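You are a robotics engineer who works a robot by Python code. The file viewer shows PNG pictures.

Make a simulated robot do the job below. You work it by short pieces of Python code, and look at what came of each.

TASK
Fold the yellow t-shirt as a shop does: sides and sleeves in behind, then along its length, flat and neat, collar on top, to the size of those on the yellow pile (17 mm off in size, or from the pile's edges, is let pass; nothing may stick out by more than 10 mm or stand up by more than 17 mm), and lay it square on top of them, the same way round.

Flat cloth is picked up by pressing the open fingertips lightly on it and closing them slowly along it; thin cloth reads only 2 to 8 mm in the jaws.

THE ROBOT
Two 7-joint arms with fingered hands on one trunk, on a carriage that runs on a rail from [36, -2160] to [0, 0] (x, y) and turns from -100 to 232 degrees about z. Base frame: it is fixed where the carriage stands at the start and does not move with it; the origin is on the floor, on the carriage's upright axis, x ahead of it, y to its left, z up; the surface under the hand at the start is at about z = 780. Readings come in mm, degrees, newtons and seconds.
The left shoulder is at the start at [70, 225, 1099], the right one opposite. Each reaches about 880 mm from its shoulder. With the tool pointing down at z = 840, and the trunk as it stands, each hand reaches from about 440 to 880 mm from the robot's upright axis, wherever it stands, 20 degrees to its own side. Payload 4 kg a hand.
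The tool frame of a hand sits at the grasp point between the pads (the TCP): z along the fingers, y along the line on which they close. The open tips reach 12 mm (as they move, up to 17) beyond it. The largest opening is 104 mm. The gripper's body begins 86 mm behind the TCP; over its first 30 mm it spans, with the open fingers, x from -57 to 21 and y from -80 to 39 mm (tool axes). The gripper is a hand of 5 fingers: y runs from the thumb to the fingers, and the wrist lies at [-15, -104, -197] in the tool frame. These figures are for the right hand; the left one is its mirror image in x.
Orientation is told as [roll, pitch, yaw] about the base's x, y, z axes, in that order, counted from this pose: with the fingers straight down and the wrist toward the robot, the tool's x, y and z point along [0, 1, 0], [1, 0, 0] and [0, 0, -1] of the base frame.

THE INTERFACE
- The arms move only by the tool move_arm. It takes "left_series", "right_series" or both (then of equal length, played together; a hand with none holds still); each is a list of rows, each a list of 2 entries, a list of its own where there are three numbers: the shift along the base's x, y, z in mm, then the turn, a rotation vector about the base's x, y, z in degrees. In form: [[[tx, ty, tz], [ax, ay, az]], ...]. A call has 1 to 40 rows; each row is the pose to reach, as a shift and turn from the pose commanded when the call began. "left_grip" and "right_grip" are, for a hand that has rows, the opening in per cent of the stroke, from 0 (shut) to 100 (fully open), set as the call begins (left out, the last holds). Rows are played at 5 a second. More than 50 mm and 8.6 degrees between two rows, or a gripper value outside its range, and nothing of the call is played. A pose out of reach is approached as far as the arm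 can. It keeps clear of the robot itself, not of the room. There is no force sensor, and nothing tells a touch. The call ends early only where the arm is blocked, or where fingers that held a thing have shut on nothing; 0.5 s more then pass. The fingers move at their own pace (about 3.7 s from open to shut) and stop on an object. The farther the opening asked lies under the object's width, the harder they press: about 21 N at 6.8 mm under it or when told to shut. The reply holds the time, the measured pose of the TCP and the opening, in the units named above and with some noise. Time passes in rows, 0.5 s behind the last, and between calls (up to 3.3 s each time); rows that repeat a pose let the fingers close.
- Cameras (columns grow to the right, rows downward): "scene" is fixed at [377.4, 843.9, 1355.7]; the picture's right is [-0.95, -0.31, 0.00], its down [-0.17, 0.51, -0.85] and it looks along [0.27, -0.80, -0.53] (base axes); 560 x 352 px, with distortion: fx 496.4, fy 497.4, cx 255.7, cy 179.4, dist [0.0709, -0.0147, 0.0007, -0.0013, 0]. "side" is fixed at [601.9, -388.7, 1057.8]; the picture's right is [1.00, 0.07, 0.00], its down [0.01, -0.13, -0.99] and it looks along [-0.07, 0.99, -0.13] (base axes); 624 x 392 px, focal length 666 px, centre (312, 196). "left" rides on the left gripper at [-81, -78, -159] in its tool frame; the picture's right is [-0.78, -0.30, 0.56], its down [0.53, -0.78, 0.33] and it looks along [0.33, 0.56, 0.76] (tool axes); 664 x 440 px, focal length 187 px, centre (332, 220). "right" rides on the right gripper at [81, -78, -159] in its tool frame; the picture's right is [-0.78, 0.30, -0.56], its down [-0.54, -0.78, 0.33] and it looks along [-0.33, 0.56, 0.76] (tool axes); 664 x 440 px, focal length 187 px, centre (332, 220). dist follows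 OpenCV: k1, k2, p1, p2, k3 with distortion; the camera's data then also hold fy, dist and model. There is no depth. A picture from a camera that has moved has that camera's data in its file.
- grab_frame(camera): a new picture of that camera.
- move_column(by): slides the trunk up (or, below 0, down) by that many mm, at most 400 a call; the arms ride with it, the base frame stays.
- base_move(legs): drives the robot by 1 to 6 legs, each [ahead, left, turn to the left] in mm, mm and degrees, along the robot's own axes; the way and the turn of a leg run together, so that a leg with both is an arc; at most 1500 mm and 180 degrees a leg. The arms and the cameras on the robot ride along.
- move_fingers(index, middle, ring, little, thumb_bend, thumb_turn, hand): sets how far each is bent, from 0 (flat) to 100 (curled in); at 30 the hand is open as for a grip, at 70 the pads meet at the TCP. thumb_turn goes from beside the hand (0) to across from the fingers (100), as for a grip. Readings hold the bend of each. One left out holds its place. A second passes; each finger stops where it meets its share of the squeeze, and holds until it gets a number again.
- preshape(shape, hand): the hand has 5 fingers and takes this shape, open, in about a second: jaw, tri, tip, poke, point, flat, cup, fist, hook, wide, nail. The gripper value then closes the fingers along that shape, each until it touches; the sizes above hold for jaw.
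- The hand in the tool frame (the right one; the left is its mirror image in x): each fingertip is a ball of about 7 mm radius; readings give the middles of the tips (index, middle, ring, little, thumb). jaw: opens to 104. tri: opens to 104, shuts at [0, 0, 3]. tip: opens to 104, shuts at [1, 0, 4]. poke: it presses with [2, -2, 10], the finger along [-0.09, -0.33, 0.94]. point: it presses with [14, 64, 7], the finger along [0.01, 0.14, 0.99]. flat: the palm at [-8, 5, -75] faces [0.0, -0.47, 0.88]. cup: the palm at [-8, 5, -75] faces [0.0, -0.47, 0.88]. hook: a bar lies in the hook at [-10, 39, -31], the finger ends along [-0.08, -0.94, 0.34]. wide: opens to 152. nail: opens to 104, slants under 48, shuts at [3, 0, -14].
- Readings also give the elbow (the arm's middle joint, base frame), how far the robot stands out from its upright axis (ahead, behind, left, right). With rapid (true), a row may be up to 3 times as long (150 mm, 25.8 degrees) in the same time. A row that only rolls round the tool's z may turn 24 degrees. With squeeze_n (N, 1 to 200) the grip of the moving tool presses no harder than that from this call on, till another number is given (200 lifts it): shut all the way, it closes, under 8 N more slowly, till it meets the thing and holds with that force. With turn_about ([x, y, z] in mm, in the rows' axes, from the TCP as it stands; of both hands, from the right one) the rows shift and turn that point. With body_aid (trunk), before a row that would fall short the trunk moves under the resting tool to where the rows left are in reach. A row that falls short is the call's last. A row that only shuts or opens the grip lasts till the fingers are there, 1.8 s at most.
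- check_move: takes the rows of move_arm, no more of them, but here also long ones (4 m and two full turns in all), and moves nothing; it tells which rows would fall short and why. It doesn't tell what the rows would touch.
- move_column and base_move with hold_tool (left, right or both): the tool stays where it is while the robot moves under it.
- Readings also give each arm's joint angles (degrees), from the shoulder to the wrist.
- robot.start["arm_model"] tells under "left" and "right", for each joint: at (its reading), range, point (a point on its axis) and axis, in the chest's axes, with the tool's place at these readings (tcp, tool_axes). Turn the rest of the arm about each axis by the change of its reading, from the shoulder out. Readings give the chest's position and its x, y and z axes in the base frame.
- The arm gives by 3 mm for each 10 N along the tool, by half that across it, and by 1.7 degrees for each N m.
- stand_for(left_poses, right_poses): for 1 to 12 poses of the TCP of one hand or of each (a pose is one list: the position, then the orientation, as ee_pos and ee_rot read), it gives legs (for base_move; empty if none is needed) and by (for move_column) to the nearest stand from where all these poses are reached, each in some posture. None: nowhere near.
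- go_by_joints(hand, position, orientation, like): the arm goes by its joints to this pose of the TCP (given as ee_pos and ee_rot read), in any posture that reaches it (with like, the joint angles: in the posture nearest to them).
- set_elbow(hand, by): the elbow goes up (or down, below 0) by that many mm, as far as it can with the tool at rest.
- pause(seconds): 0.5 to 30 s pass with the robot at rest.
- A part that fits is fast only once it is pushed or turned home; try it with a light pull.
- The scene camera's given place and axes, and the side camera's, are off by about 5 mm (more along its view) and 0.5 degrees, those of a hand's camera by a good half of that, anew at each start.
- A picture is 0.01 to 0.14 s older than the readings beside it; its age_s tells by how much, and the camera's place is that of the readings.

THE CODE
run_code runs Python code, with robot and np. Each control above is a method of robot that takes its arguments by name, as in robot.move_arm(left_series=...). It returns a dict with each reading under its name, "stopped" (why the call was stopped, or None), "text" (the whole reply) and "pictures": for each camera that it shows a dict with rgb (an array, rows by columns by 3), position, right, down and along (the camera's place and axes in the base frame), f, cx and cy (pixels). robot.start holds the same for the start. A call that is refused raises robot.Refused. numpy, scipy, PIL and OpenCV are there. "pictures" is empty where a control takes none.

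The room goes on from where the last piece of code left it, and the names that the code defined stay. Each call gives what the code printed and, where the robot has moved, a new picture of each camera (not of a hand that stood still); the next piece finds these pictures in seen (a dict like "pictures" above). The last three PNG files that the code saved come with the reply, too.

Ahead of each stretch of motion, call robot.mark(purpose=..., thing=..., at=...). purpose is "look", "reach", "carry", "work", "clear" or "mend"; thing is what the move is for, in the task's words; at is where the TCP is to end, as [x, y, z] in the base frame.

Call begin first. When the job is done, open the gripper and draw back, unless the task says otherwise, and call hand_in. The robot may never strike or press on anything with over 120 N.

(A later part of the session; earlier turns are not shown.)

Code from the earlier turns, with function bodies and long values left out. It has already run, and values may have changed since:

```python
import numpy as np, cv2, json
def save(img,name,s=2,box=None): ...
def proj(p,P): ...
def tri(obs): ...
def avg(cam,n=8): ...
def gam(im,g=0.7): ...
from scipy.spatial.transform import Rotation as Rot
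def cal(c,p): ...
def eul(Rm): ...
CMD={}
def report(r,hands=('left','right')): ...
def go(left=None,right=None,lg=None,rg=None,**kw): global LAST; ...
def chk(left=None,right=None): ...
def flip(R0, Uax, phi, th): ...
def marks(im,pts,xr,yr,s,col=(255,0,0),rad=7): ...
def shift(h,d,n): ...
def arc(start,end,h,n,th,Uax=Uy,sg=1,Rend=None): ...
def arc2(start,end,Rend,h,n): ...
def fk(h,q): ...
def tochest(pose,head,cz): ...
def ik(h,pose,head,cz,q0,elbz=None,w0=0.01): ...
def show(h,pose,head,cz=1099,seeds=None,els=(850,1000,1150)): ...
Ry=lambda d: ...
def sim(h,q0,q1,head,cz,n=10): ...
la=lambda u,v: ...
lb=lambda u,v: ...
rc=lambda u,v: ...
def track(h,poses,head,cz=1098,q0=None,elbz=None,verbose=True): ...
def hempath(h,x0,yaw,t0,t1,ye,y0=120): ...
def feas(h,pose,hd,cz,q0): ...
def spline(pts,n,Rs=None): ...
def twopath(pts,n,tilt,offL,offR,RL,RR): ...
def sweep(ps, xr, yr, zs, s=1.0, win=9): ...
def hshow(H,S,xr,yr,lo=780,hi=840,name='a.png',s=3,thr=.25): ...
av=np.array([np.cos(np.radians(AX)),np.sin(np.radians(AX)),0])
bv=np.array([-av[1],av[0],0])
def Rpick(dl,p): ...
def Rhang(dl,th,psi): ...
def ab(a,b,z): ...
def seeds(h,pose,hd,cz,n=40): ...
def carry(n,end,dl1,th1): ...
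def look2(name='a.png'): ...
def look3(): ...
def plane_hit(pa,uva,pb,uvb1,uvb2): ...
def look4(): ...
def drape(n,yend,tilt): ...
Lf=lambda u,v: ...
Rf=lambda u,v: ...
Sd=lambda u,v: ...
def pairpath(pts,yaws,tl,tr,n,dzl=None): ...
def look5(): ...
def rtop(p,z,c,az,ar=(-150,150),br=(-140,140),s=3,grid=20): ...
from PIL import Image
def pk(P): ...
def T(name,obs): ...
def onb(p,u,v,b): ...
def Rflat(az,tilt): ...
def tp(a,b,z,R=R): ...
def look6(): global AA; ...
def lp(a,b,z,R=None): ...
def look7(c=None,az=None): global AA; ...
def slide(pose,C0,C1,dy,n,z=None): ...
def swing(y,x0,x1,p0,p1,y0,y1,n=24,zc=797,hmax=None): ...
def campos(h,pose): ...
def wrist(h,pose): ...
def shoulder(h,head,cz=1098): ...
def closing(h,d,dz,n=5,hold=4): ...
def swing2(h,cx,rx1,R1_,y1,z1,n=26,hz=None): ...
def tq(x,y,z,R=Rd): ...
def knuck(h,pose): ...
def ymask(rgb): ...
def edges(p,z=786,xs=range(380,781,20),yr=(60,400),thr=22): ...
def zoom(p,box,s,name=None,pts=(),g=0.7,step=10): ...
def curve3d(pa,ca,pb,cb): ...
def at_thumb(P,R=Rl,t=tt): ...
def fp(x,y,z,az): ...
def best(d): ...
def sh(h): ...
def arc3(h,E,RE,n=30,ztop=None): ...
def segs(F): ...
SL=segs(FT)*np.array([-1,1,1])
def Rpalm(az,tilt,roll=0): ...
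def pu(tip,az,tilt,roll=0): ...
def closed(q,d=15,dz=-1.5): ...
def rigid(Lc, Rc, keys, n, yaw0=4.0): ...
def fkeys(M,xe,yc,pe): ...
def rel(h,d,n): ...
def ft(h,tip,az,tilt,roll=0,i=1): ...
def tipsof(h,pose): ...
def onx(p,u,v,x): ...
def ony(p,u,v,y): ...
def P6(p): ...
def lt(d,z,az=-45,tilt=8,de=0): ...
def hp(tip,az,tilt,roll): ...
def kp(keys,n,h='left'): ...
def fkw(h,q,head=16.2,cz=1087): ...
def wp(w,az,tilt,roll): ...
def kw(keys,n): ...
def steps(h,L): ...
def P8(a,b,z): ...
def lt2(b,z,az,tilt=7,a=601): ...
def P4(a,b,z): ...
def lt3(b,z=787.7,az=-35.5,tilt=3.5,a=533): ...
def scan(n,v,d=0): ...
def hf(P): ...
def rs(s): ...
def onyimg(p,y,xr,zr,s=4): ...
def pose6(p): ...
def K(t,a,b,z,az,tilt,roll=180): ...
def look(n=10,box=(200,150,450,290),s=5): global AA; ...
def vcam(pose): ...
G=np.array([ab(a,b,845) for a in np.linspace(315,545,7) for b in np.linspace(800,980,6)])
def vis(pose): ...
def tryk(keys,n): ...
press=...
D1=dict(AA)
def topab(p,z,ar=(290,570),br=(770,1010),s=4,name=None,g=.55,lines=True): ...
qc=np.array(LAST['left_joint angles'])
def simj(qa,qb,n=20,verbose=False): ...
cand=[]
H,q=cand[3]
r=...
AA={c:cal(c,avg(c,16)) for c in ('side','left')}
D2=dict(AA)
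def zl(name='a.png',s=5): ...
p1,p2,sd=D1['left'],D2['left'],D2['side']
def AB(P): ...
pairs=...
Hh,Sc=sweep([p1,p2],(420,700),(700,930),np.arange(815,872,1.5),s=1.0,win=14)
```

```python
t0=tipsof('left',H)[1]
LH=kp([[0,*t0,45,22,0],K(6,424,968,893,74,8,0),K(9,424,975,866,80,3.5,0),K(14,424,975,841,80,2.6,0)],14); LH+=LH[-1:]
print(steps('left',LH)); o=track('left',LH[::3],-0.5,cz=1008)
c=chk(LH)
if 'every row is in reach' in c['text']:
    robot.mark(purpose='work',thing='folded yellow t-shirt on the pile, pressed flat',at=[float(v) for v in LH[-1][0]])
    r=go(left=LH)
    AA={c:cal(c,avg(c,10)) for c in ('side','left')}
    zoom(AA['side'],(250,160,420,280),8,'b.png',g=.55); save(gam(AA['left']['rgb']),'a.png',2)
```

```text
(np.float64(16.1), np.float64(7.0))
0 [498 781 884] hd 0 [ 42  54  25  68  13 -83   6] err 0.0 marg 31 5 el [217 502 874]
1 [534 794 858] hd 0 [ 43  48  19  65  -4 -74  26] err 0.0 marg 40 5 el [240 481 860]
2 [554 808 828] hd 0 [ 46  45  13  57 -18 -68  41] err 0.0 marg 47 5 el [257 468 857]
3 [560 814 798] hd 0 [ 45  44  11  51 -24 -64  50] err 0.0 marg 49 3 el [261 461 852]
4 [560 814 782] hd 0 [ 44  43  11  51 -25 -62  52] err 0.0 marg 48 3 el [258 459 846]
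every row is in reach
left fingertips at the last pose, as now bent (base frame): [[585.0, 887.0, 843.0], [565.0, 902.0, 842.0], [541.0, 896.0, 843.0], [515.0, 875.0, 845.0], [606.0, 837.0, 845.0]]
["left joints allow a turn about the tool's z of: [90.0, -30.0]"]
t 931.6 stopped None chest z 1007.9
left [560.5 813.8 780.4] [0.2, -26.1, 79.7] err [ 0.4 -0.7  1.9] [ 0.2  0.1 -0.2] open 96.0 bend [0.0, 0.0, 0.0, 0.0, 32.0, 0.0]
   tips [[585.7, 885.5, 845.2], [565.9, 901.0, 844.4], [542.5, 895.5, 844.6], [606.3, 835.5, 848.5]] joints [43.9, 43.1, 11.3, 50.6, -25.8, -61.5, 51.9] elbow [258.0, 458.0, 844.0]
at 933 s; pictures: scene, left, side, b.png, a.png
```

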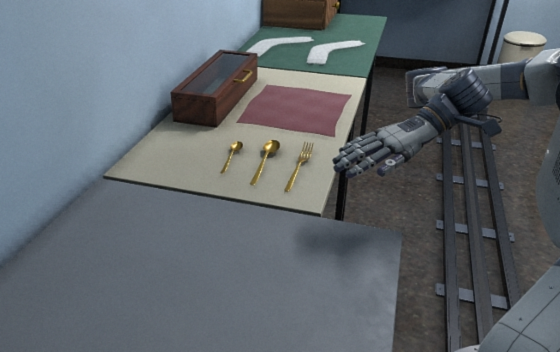

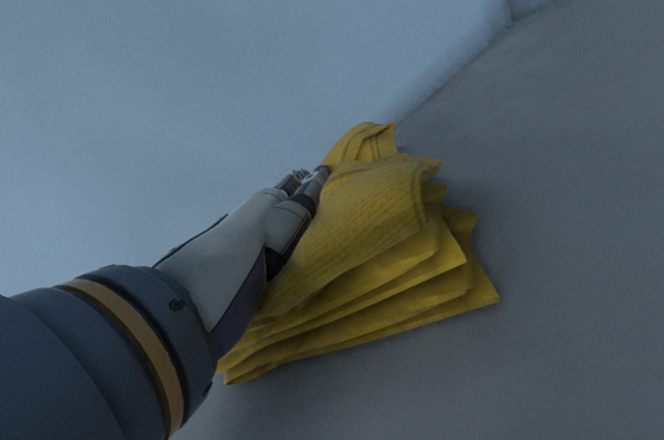

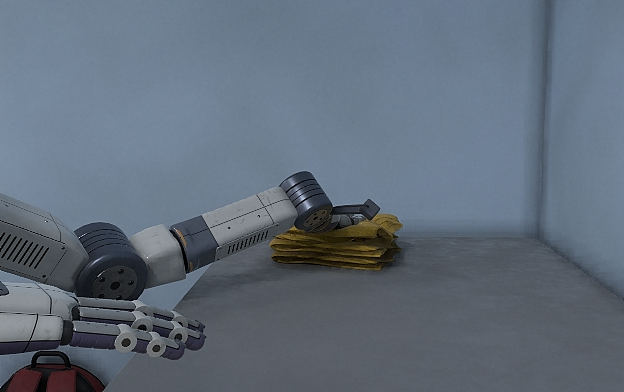

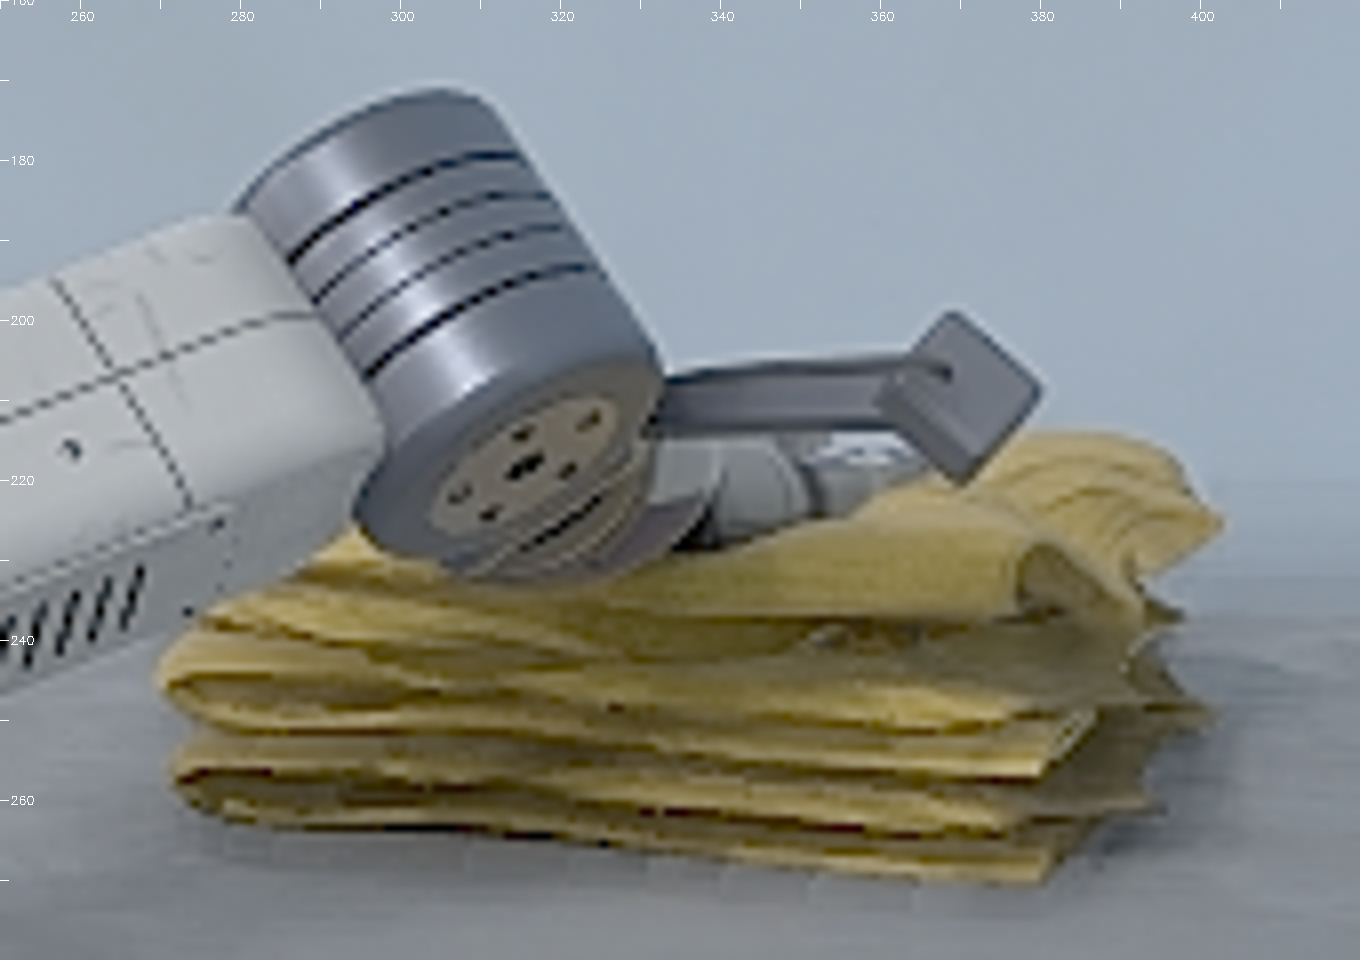

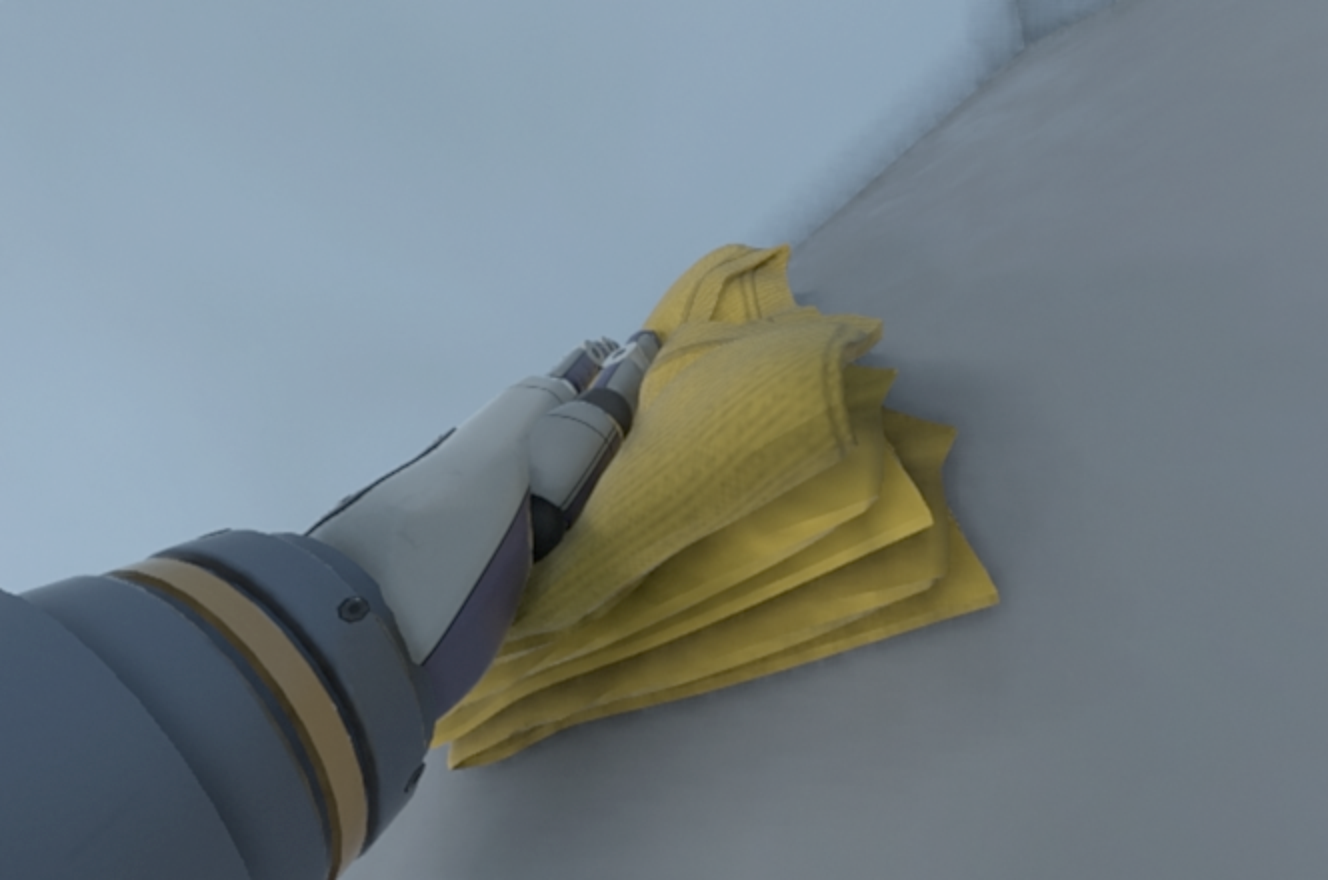

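```python
E1=dict(AA)
P0_=ft('left',ab(424,975,839),80,2.6)
LI=[P0_,P0_]+slide(P0_,ab(365,890,0),ab(362,890,0),4.0,8)
r=go(left=LI)
AA={c:cal(c,avg(c,10)) for c in ('side','left')}
zoom(AA['side'],(250,160,420,280),8,'b.png',g=.55)
Image.fromarray(np.concatenate([zoom(q['left'],(300,100,520,330),3,g=.55) for q in (E1,AA)],1)).save('a.png')
Image.fromarray(np.concatenate([topab(q['left'],838,ar=(440,570),s=3) for q in (E1,AA)],0)).save('c.png')
```

```text
["left joints allow a turn about the tool's z of: [90.0, -20.0]"]
t 935.3 stopped None chest z 1007.9
left [558.9 818.4 779. ] [0.0, -26.0, 83.8] err [ 1.1 -1.3  2.5] [ 0.1 -0.  -0.2] open 96.0 bend [1.0, 1.0, 0.0, 0.0, 71.0, 0.0]
   tips [[578.8, 891.8, 843.7], [558.1, 905.6, 837.7], [535.0, 898.7, 843.0], [599.0, 846.0, 846.9]] joints [47.3, 42.6, 9.8, 46.0, -29.7, -62.4, 56.0] elbow [269.0, 456.0, 854.0]
at 936 s; pictures: scene, left, side, b.png, a.png, c.png
```

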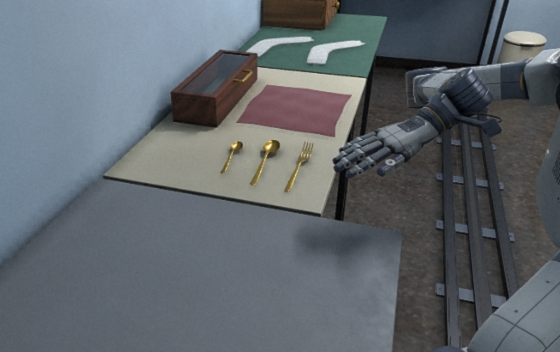

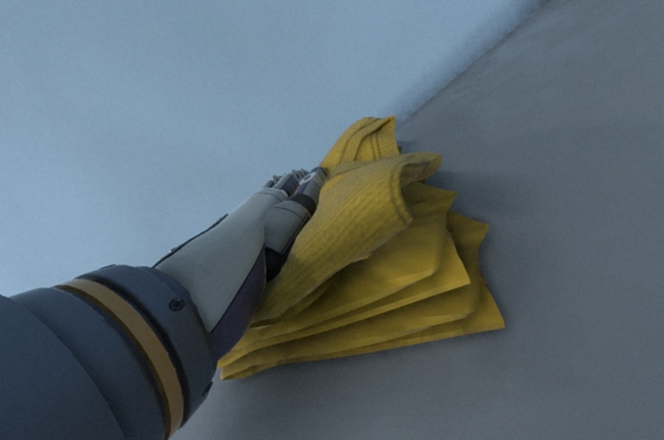

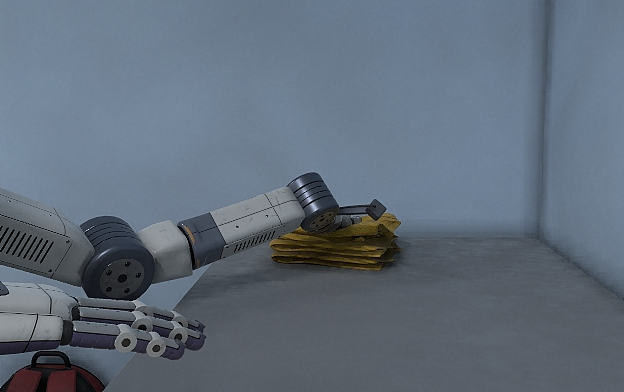

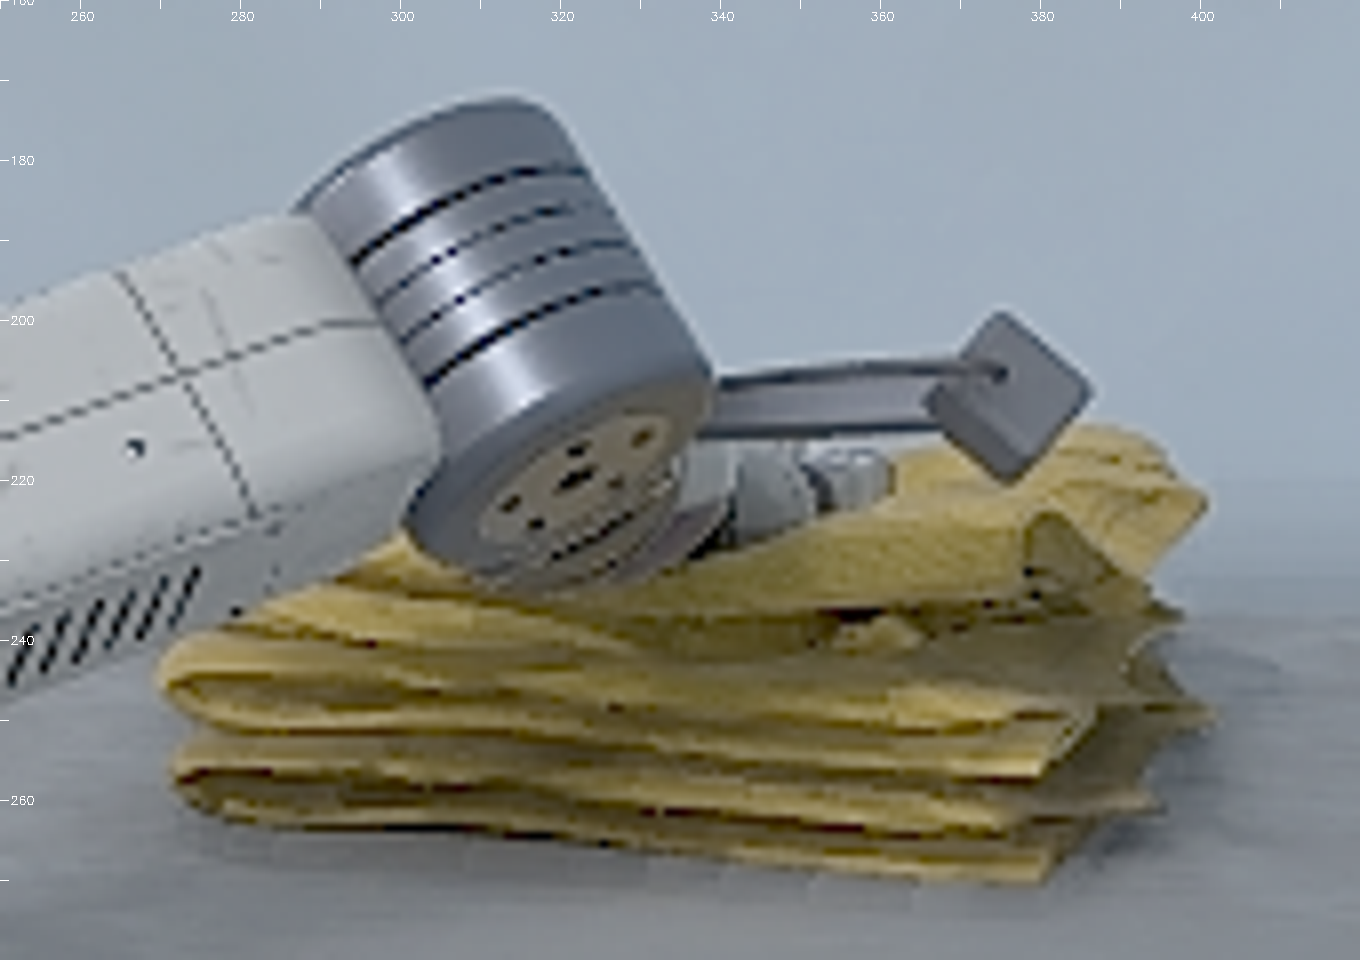

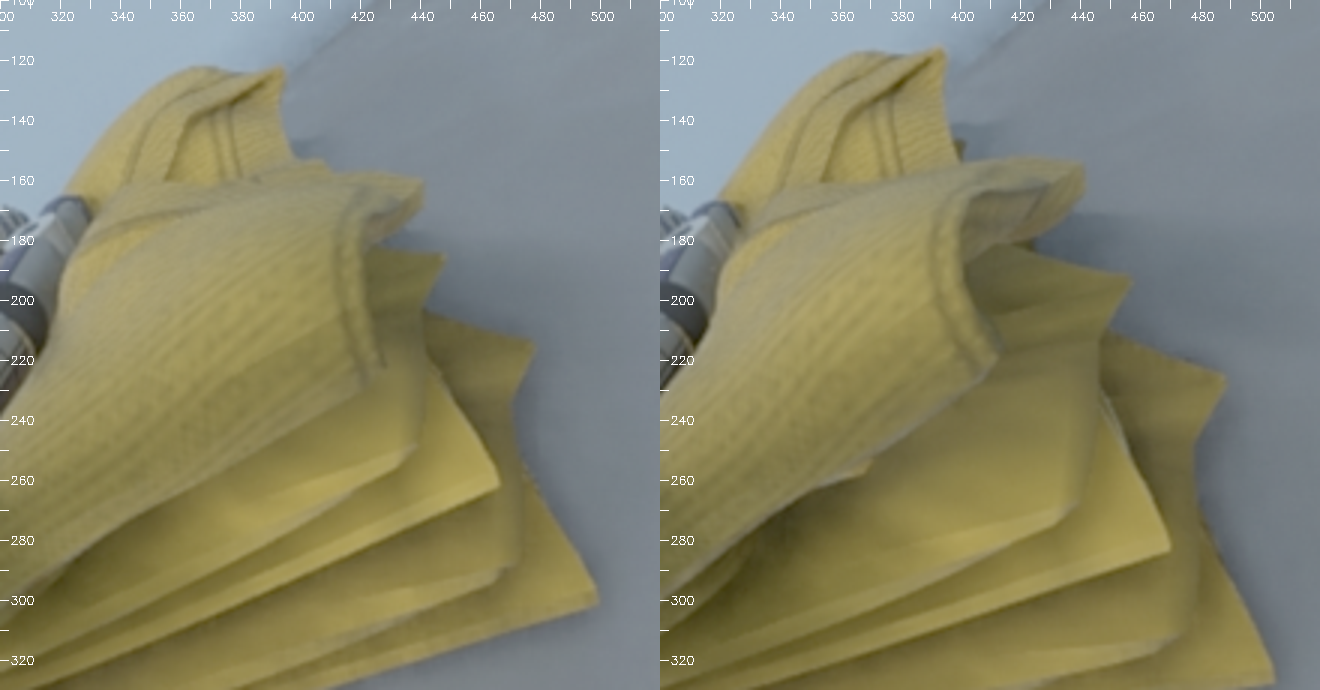

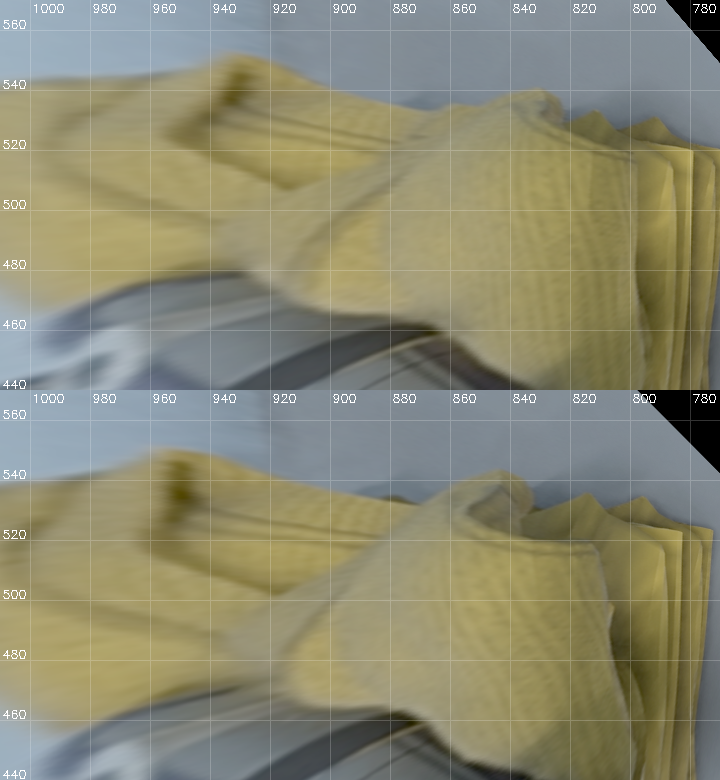

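```python
r=robot.pause(seconds=4); LAST=r
best=[]
for az in (60,75,90,105):
  for tilt in (25,40,55):
    for w in [(400,730,1080),(430,710,1080),(370,750,1090),(450,700,1100)]:
        p=wp(w,az,tilt,0); tp=tipsof('left',p); cpos=vcam(p)['position']
        d=np.linalg.norm(np.array(w)-shoulder('left',-.5,1008))
        if tp[:,2].min()>885 and tp[:,1].max()<960 and d<645: best.append((vis(p),az,tilt,w,AB(cpos).round().tolist(),tp[1].round().tolist(),round(d)))
for b in sorted(best,key=lambda t:(-t[0],-t[4][1]))[:12]: print(b)
```

```text
(np.float64(1.0), 60, 25, (370, 750, 1090), [355.0, 788.0, 1054.0], [482.0, 938.0, 925.0], 610)
(np.float64(1.0), 75, 25, (430, 710, 1080), [419.0, 783.0, 1044.0], [490.0, 921.0, 915.0], 608)
(np.float64(1.0), 75, 25, (450, 700, 1100), [440.0, 776.0, 1064.0], [510.0, 911.0, 935.0], 614)
(np.float64(1.0), 60, 25, (400, 730, 1080), [387.0, 772.0, 1044.0], [512.0, 918.0, 915.0], 607)
(np.float64(1.0), 60, 25, (450, 700, 1100), [441.0, 750.0, 1064.0], [562.0, 888.0, 935.0], 614)
(np.float64(0.98), 90, 25, (450, 700, 1100), [432.0, 801.0, 1064.0], [453.0, 920.0, 935.0], 614)
(np.float64(0.95), 75, 25, (400, 730, 1080), [386.0, 798.0, 1044.0], [460.0, 941.0, 915.0], 607)
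(np.float64(0.95), 60, 25, (430, 710, 1080), [420.0, 757.0, 1044.0], [542.0, 898.0, 915.0], 608)
(np.float64(0.93), 90, 25, (430, 710, 1080), [411.0, 808.0, 1044.0], [433.0, 930.0, 915.0], 608)
(np.float64(0.88), 105, 25, (450, 700, 1100), [418.0, 823.0, 1064.0], [396.0, 913.0, 935.0], 614)
(np.float64(0.81), 90, 25, (400, 730, 1080), [378.0, 823.0, 1044.0], [403.0, 950.0, 915.0], 607)
(np.float64(0.74), 105, 25, (430, 710, 1080), [397.0, 830.0, 1044.0], [376.0, 923.0, 915.0], 608)
at 940 s; pictures: scene, side
```

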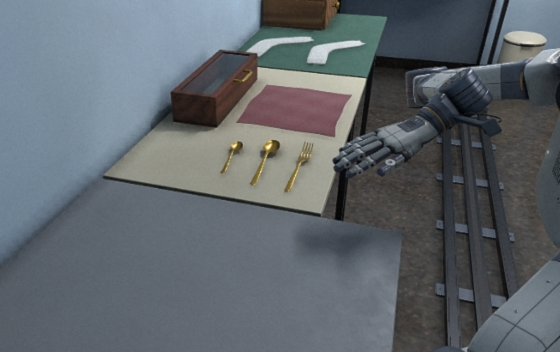

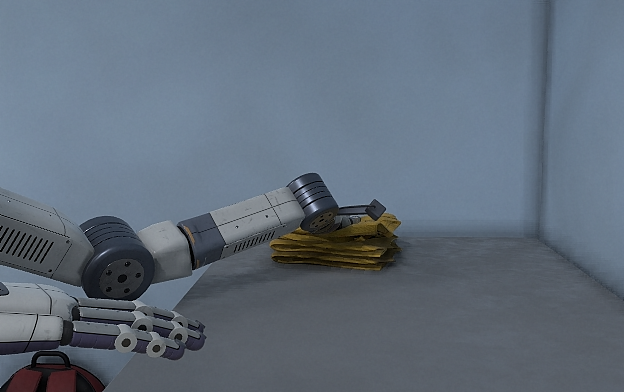

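```python
def lift_to(view,n=13):
    Mx=CMD['left'][1]@Rflat(0,0).T; a0=Rot.from_matrix(Mx).as_euler('ZYX',degrees=True); t0=tipsof('left',CMD['left'])[1]
    Mv=view[1]@Rflat(0,0).T; a1=Rot.from_matrix(Mv).as_euler('ZYX',degrees=True); t1=tipsof('left',view)[1]
    return kp([[0,*t0,*a0],[2,t0[0],t0[1],t0[2]+14,*a0],[5,t0[0]+.08*(t1[0]-t0[0]),t0[1]+.08*(t1[1]-t0[1]),t0[2]+50,a0[0],a0[1]+4,a0[2]*.7],[n,*t1,*a1]],n)
VW=wp((438,712,1085),76,22,0); print(vis(VW),AB(vcam(VW)['position']),tipsof('left',VW)[1])
L=lift_to(VW); c=chk(L)
if 'every row is in reach' in c['text']:
    robot.mark(purpose='look',thing='folded yellow t-shirt on the pile',at=[float(v) for v in VW[0]])
    r=go(left=L)
    AA={c:cal(c,avg(c,16)) for c in ('side','left')}; E2=dict(AA)
    zl(); zoom(AA['side'],(250,190,420,280),8,'b.png',g=.55)
    Image.fromarray(np.concatenate([topab(AA['left'],z,s=3) for z in (828,843)],1)).save('c.png')
```

```text
1.0 [ 426.4  789.7 1050.2] [496.2 932.3 931.3]
every row is in reach
left fingertips at the last pose, as now bent (base frame): [[517.0, 917.0, 937.0], [498.0, 933.0, 933.0], [474.0, 930.0, 936.0], [447.0, 913.0, 946.0], [530.0, 872.0, 954.0]]
["left joints allow a turn about the tool's z of: [60.0, -40.0]"]
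t 943.1 stopped None chest z 1007.8
left [483.3 830.4 901.4] [-0.2, -6.6, 76.2] err [0.4 0.1 0.4] [ 0.  -0.2  0.2] open 96.0 bend [0.0, 0.0, 0.0, 0.0, 32.0, 0.0]
   tips [[517.3, 918.1, 936.0], [497.8, 932.5, 932.9], [474.2, 929.6, 935.9], [535.1, 870.5, 954.5]] joints [61.3, 52.3, 17.8, 50.5, -11.1, -82.9, 21.7] elbow [261.0, 496.0, 927.0]
at 943 s; pictures: scene, left, side, a.png, b.png, c.png
```

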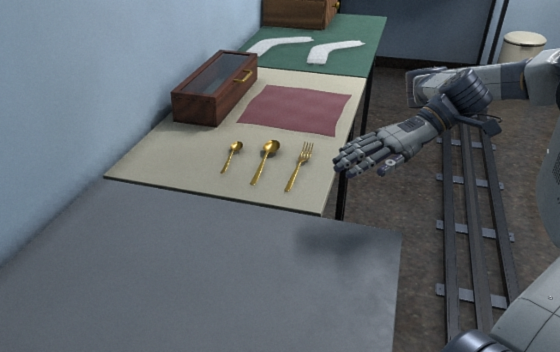

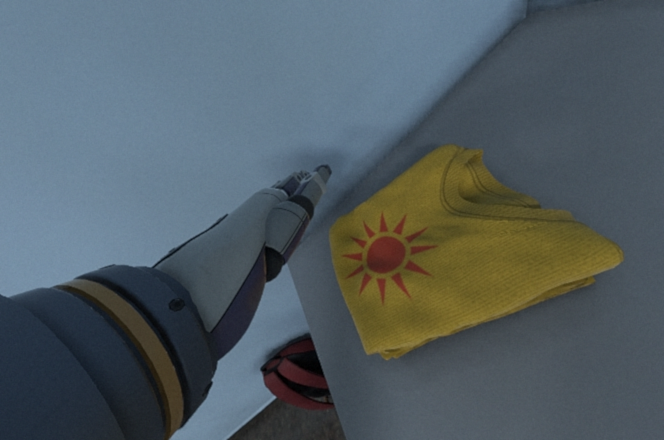

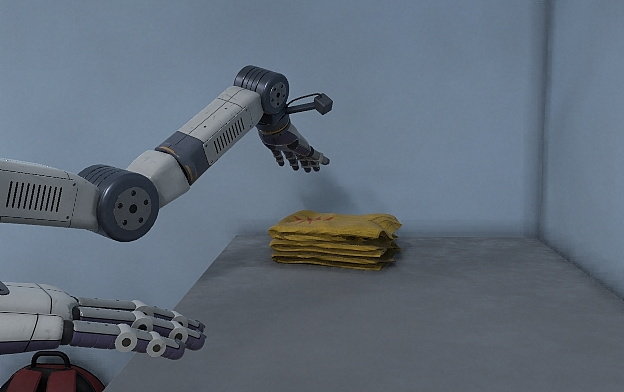

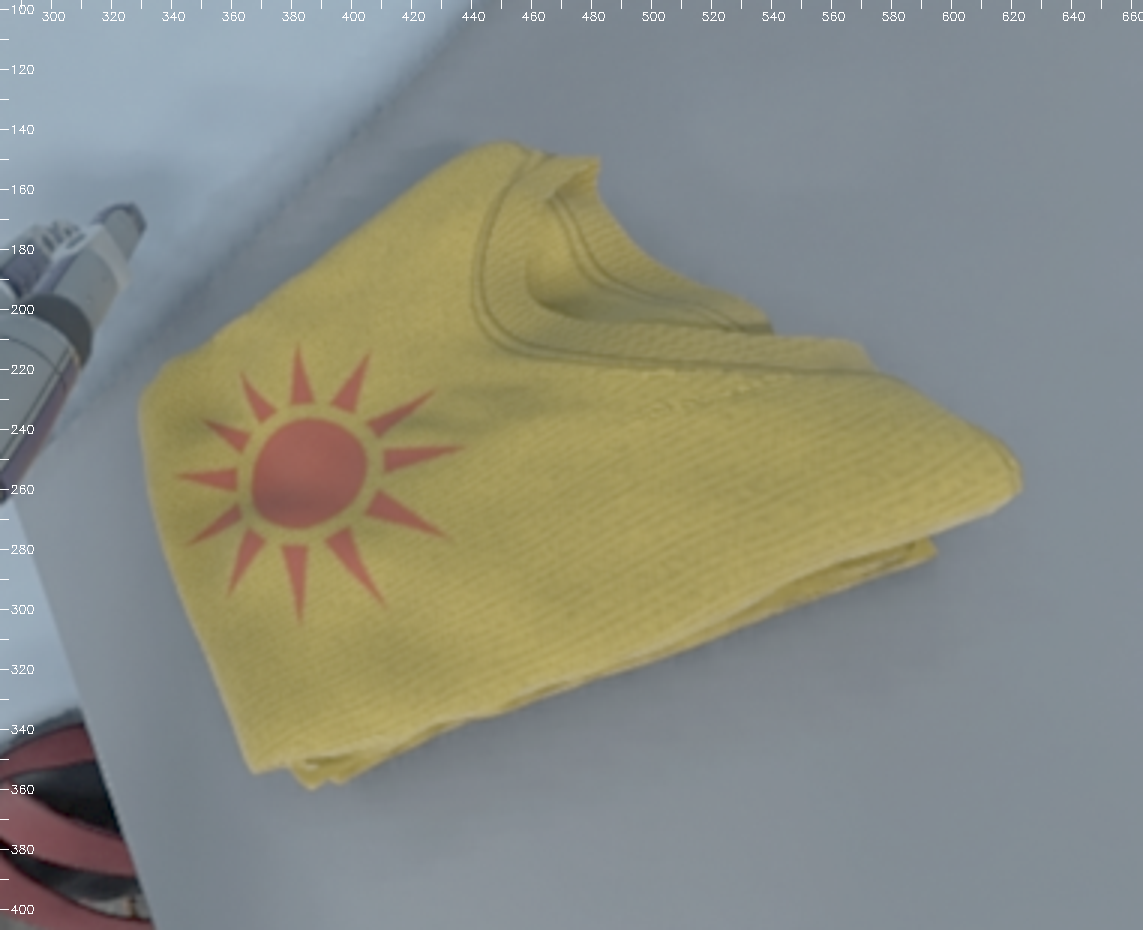

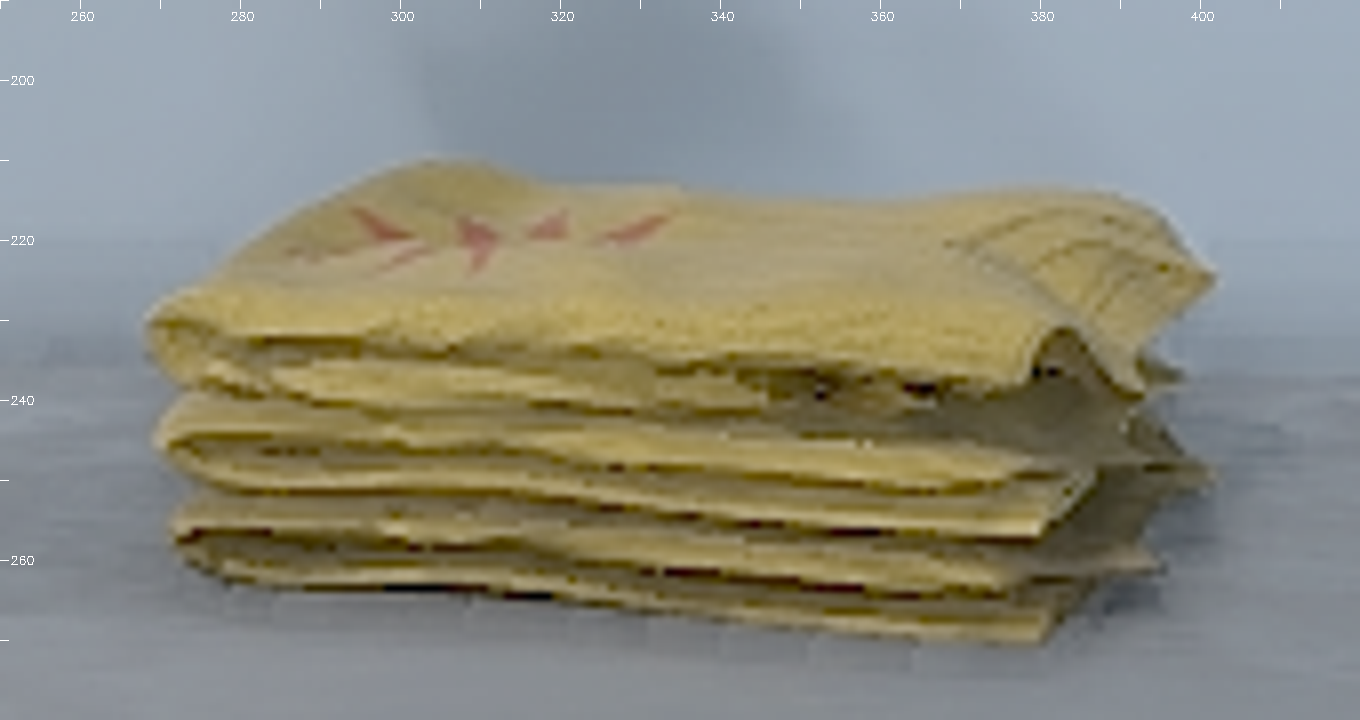

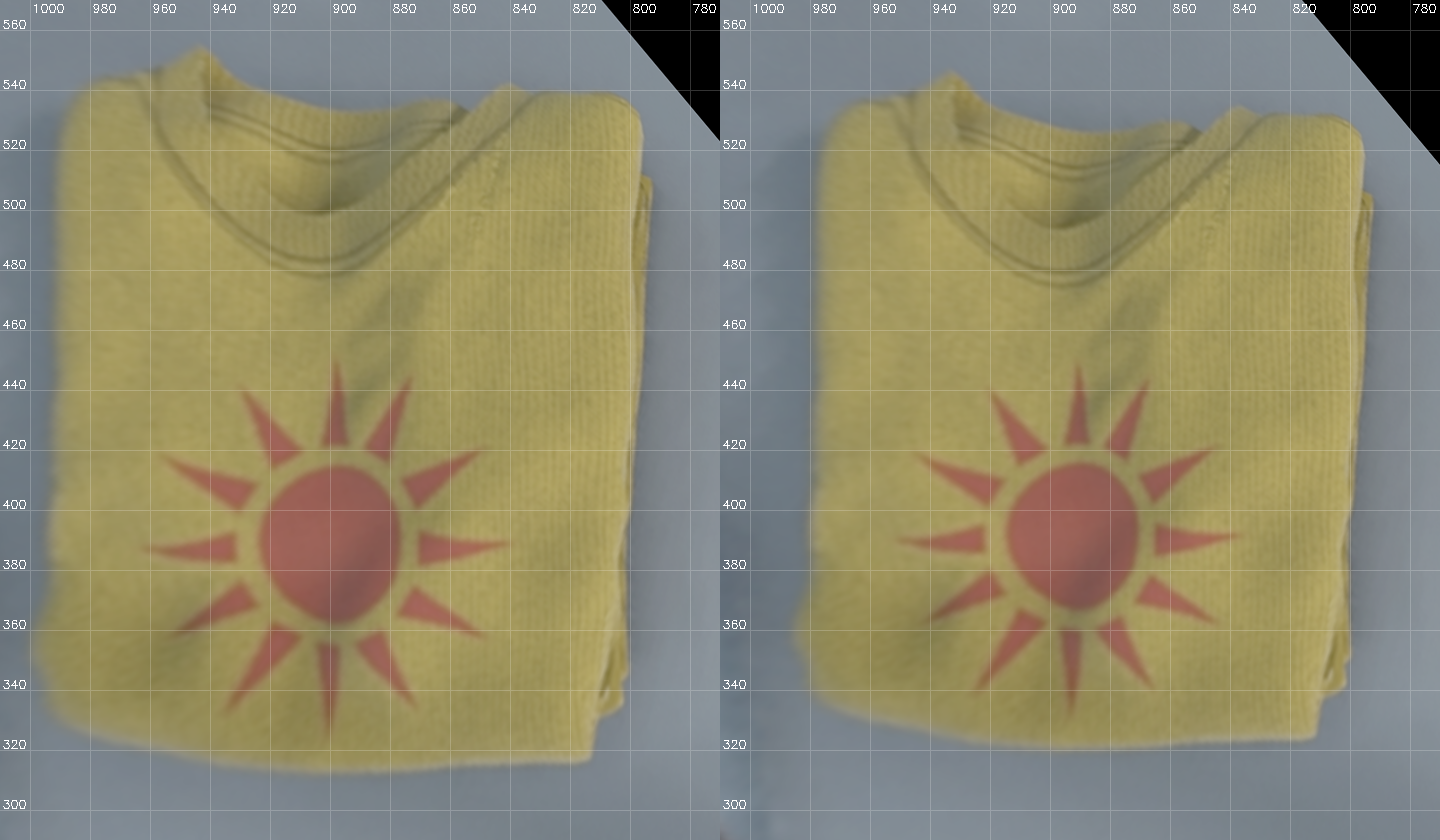

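```python
def down_to(a,b,z,az,tilt=2.6,roll=0,n=14):
    Mx=CMD['left'][1]@Rflat(0,0).T; a0=Rot.from_matrix(Mx).as_euler('ZYX',degrees=True); t0=tipsof('left',CMD['left'])[1]
    return kp([[0,*t0,*a0],K(n-8,a,b,z+52,az,tilt+4,roll),K(n-5,a,b,z+26,az,tilt+.5,roll),K(n,a,b,z,az,tilt,roll)],n)
L=down_to(493,975,839,82,n=16); L+=L[-1:]
print(steps('left',L)); c=chk(L)
if 'every row is in reach' in c['text']:
    robot.mark(purpose='work',thing='collar end of the folded yellow t-shirt, pressed flat',at=[float(v) for v in L[-1][0]])
    r=go(left=L)
    AA={c:cal(c,avg(c,10)) for c in ('side','left')}
    zoom(AA['side'],(250,160,440,280),7,'b.png',g=.55); zoom(AA['left'],(150,100,500,420),3,'a.png',g=.55)
```

```text
(np.float64(32.4), np.float64(2.7))
left hand would fall short: row 14, 15, 16, 17 (row 14: the arm is stretched; short by 6.0 mm and 0.0 degrees; the last pose is in reach with the trunk moved by -50.0 mm; with body_aid the robot looks for a place from which the rows are in reach)
left fingertips at the last pose, as now bent (base frame): [[654.0, 878.0, 840.0], [633.0, 892.0, 840.0], [609.0, 886.0, 841.0], [584.0, 864.0, 843.0], [676.0, 829.0, 844.0]]
at 943 s; pictures: scene, side
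```

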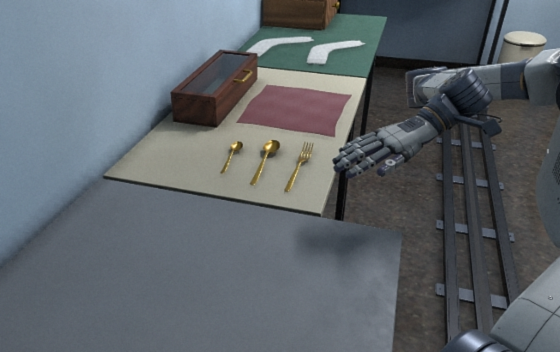

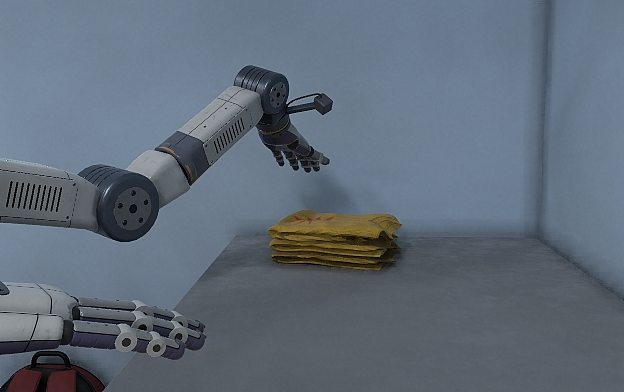

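```python
L=down_to(503,968,839,74,n=16); L+=L[-1:]
print(steps('left',L),np.linalg.norm(wrist('left',L[-1])-shoulder('left',-.5,1008))); c=chk(L)
if 'every row is in reach' in c['text']:
    robot.mark(purpose='work',thing='collar end of the folded yellow t-shirt, pressed flat',at=[float(v) for v in L[-1][0]])
    r=go(left=L)
    AA={c:cal(c,avg(c,10)) for c in ('side','left')}
    zoom(AA['side'],(250,160,440,280),7,'b.png',g=.55); zoom(AA['left'],(150,100,500,420),3,'a.png',g=.55)
```

```text
(np.float64(31.8), np.float64(2.4)) 644.439499246535
every row is in reach
left fingertips at the last pose, as now bent (base frame): [[660.0, 866.0, 840.0], [642.0, 883.0, 840.0], [618.0, 881.0, 841.0], [590.0, 862.0, 843.0], [676.0, 815.0, 844.0]]
["left joints allow a turn about the tool's z of: [70.0, -10.0]"]
t 946.6 stopped None chest z 1007.9
left [628.3 796.7 777.9] [0.4, -25.9, 73.9] err [ 0.2 -0.   1.4] [0.1 0.3 0.1] open 96.0 bend [0.0, 0.0, 0.0, 0.0, 32.0, 0.0]
   tips [[661.4, 866.9, 841.2], [642.6, 882.8, 842.9], [619.2, 879.3, 843.0], [676.5, 815.1, 844.6]] joints [58.1, 39.9, 4.0, 32.6, -30.2, -51.6, 53.5] elbow [305.0, 442.0, 887.0]
at 947 s; pictures: scene, left, side, b.png, a.png
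```

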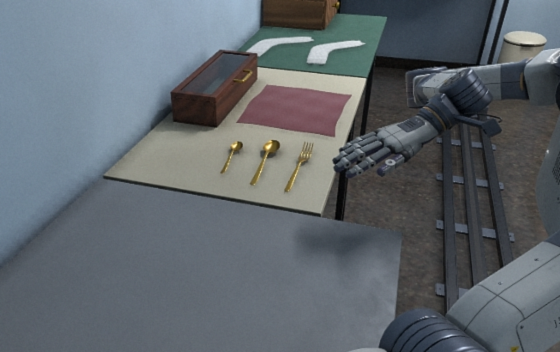

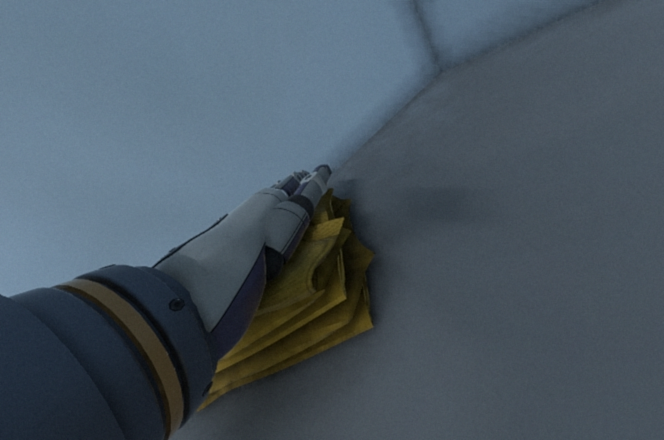

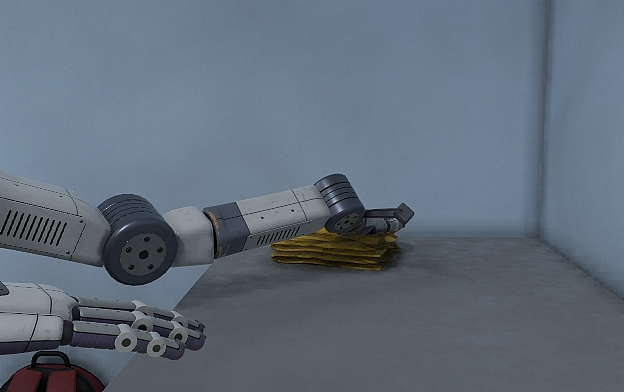

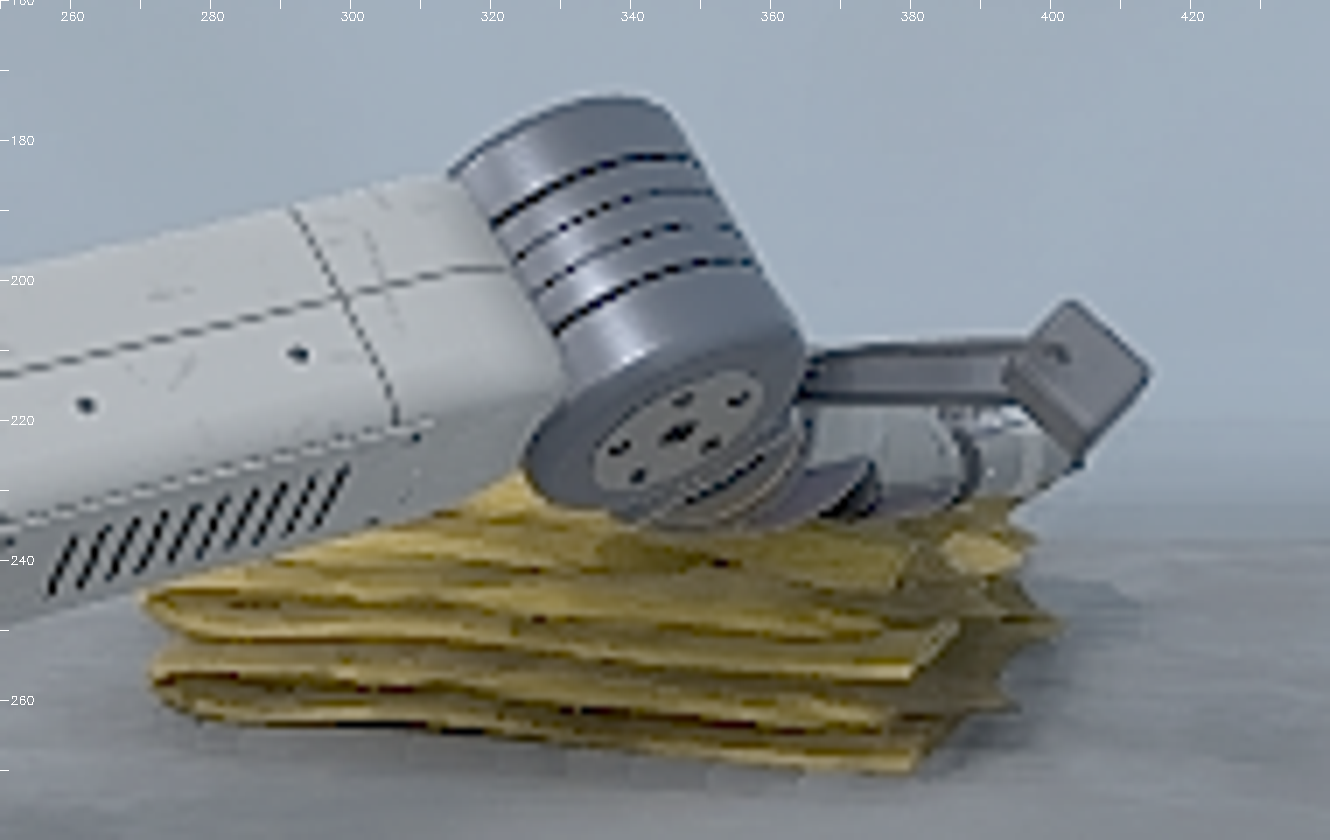

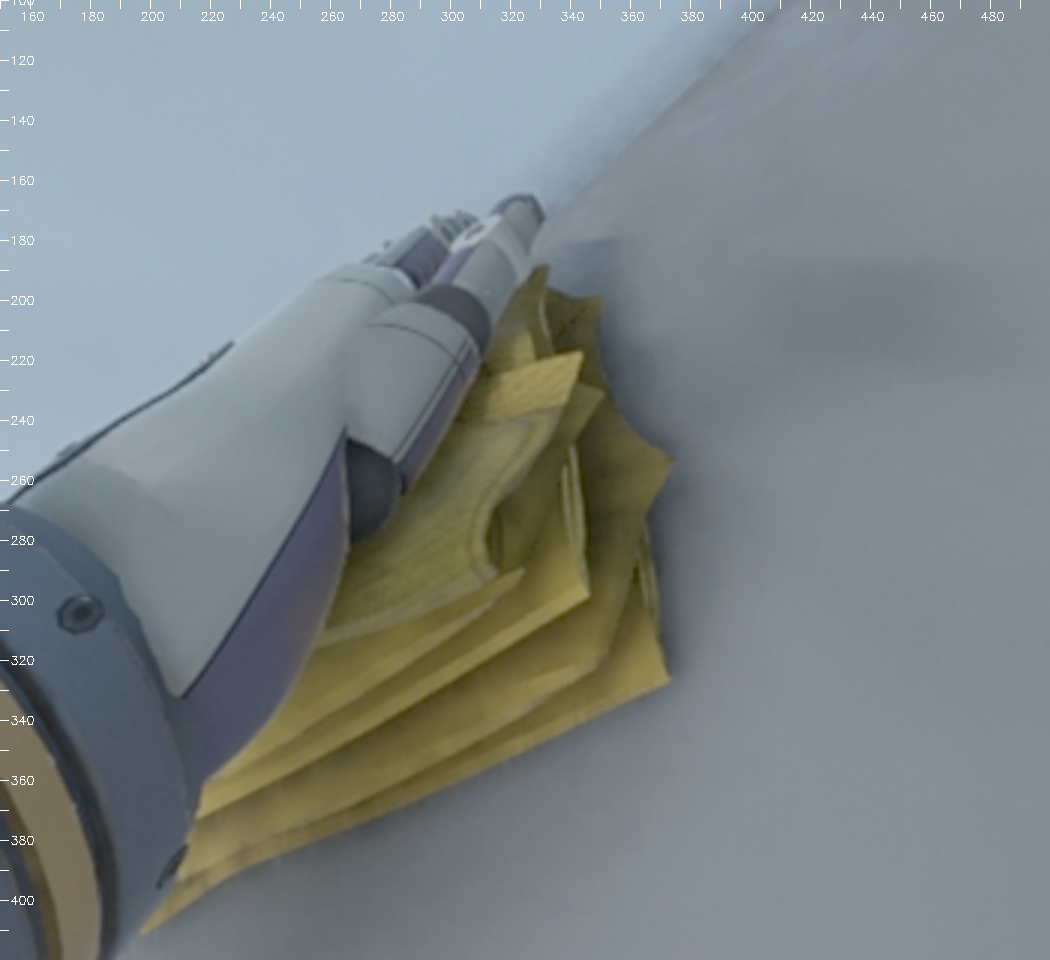

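```python
r=go(left=[ft('left',ab(503,968,837.5),74,2.6)]); r=robot.pause(seconds=4.5); LAST=r
L=kp([K(0,503,968,837.5,74,2.6,0),K(2,503,968,851,74,2.6,0),K(5,490,969,884,75,3.5,0),K(10,380,975,890,80,3.5,0),K(13,362,976,866,81,3,0),K(18,362,976,840,81,2.6,0)],18); L+=L[-1:]
print(steps('left',L)); c=chk(L)
if 'every row is in reach' in c['text']:
    robot.mark(purpose='work',thing='fold of the yellow t-shirt, pressed flat',at=[float(v) for v in L[-1][0]])
    r=go(left=L)
    AA={c:cal(c,avg(c,10)) for c in ('side','left')}; E3=dict(AA)
    zoom(AA['side'],(230,160,420,280),7,'b.png',g=.55); save(gam(AA['left']['rgb']),'a.png',2)
```

```text
["left joints allow a turn about the tool's z of: [70.0, -10.0]"]
t 947.4 stopped None chest z 1007.9
left [628.2 796.3 776.5] [0.4, -26.0, 73.9] err [ 0.1 -0.4  1.5] [0.2 0.3 0.1] open 96.0 bend [0.0, 0.0, 0.0, 0.0, 32.0, 0.0]
   tips [[661.3, 866.4, 840.0], [641.5, 882.6, 841.3], [617.5, 879.2, 839.4], [676.4, 814.6, 843.2]] joints [57.9, 39.8, 3.9, 32.7, -30.3, -51.5, 53.8] elbow [305.0, 442.0, 887.0]
(np.float64(26.9), np.float64(1.2))
every row is in reach
left fingertips at the last pose, as now bent (base frame): [[524.0, 897.0, 842.0], [503.0, 912.0, 842.0], [480.0, 906.0, 842.0], [454.0, 884.0, 843.0], [546.0, 849.0, 845.0]]
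["left joints allow a turn about the tool's z of: [100.0, -50.0]"]
t 956.0 stopped None chest z 1007.9
left [500.5 824.6 778.4] [-0.1, -25.9, 81.0] err [ 0.1 -0.   0.9] [-0.  -0.1 -0. ] open 0.0 bend [0.0, 0.0, 0.0, 0.0, 32.0, 0.0]
   tips [[524.8, 897.5, 843.5], [502.9, 912.0, 842.9], [480.8, 906.2, 843.9], [545.7, 848.8, 845.4]] joints [31.0, 44.3, 21.6, 63.7, -21.4, -65.2, 47.5] elbow [212.0, 466.0, 813.0]
at 956 s; pictures: scene, left, side, b.png, a.png
```

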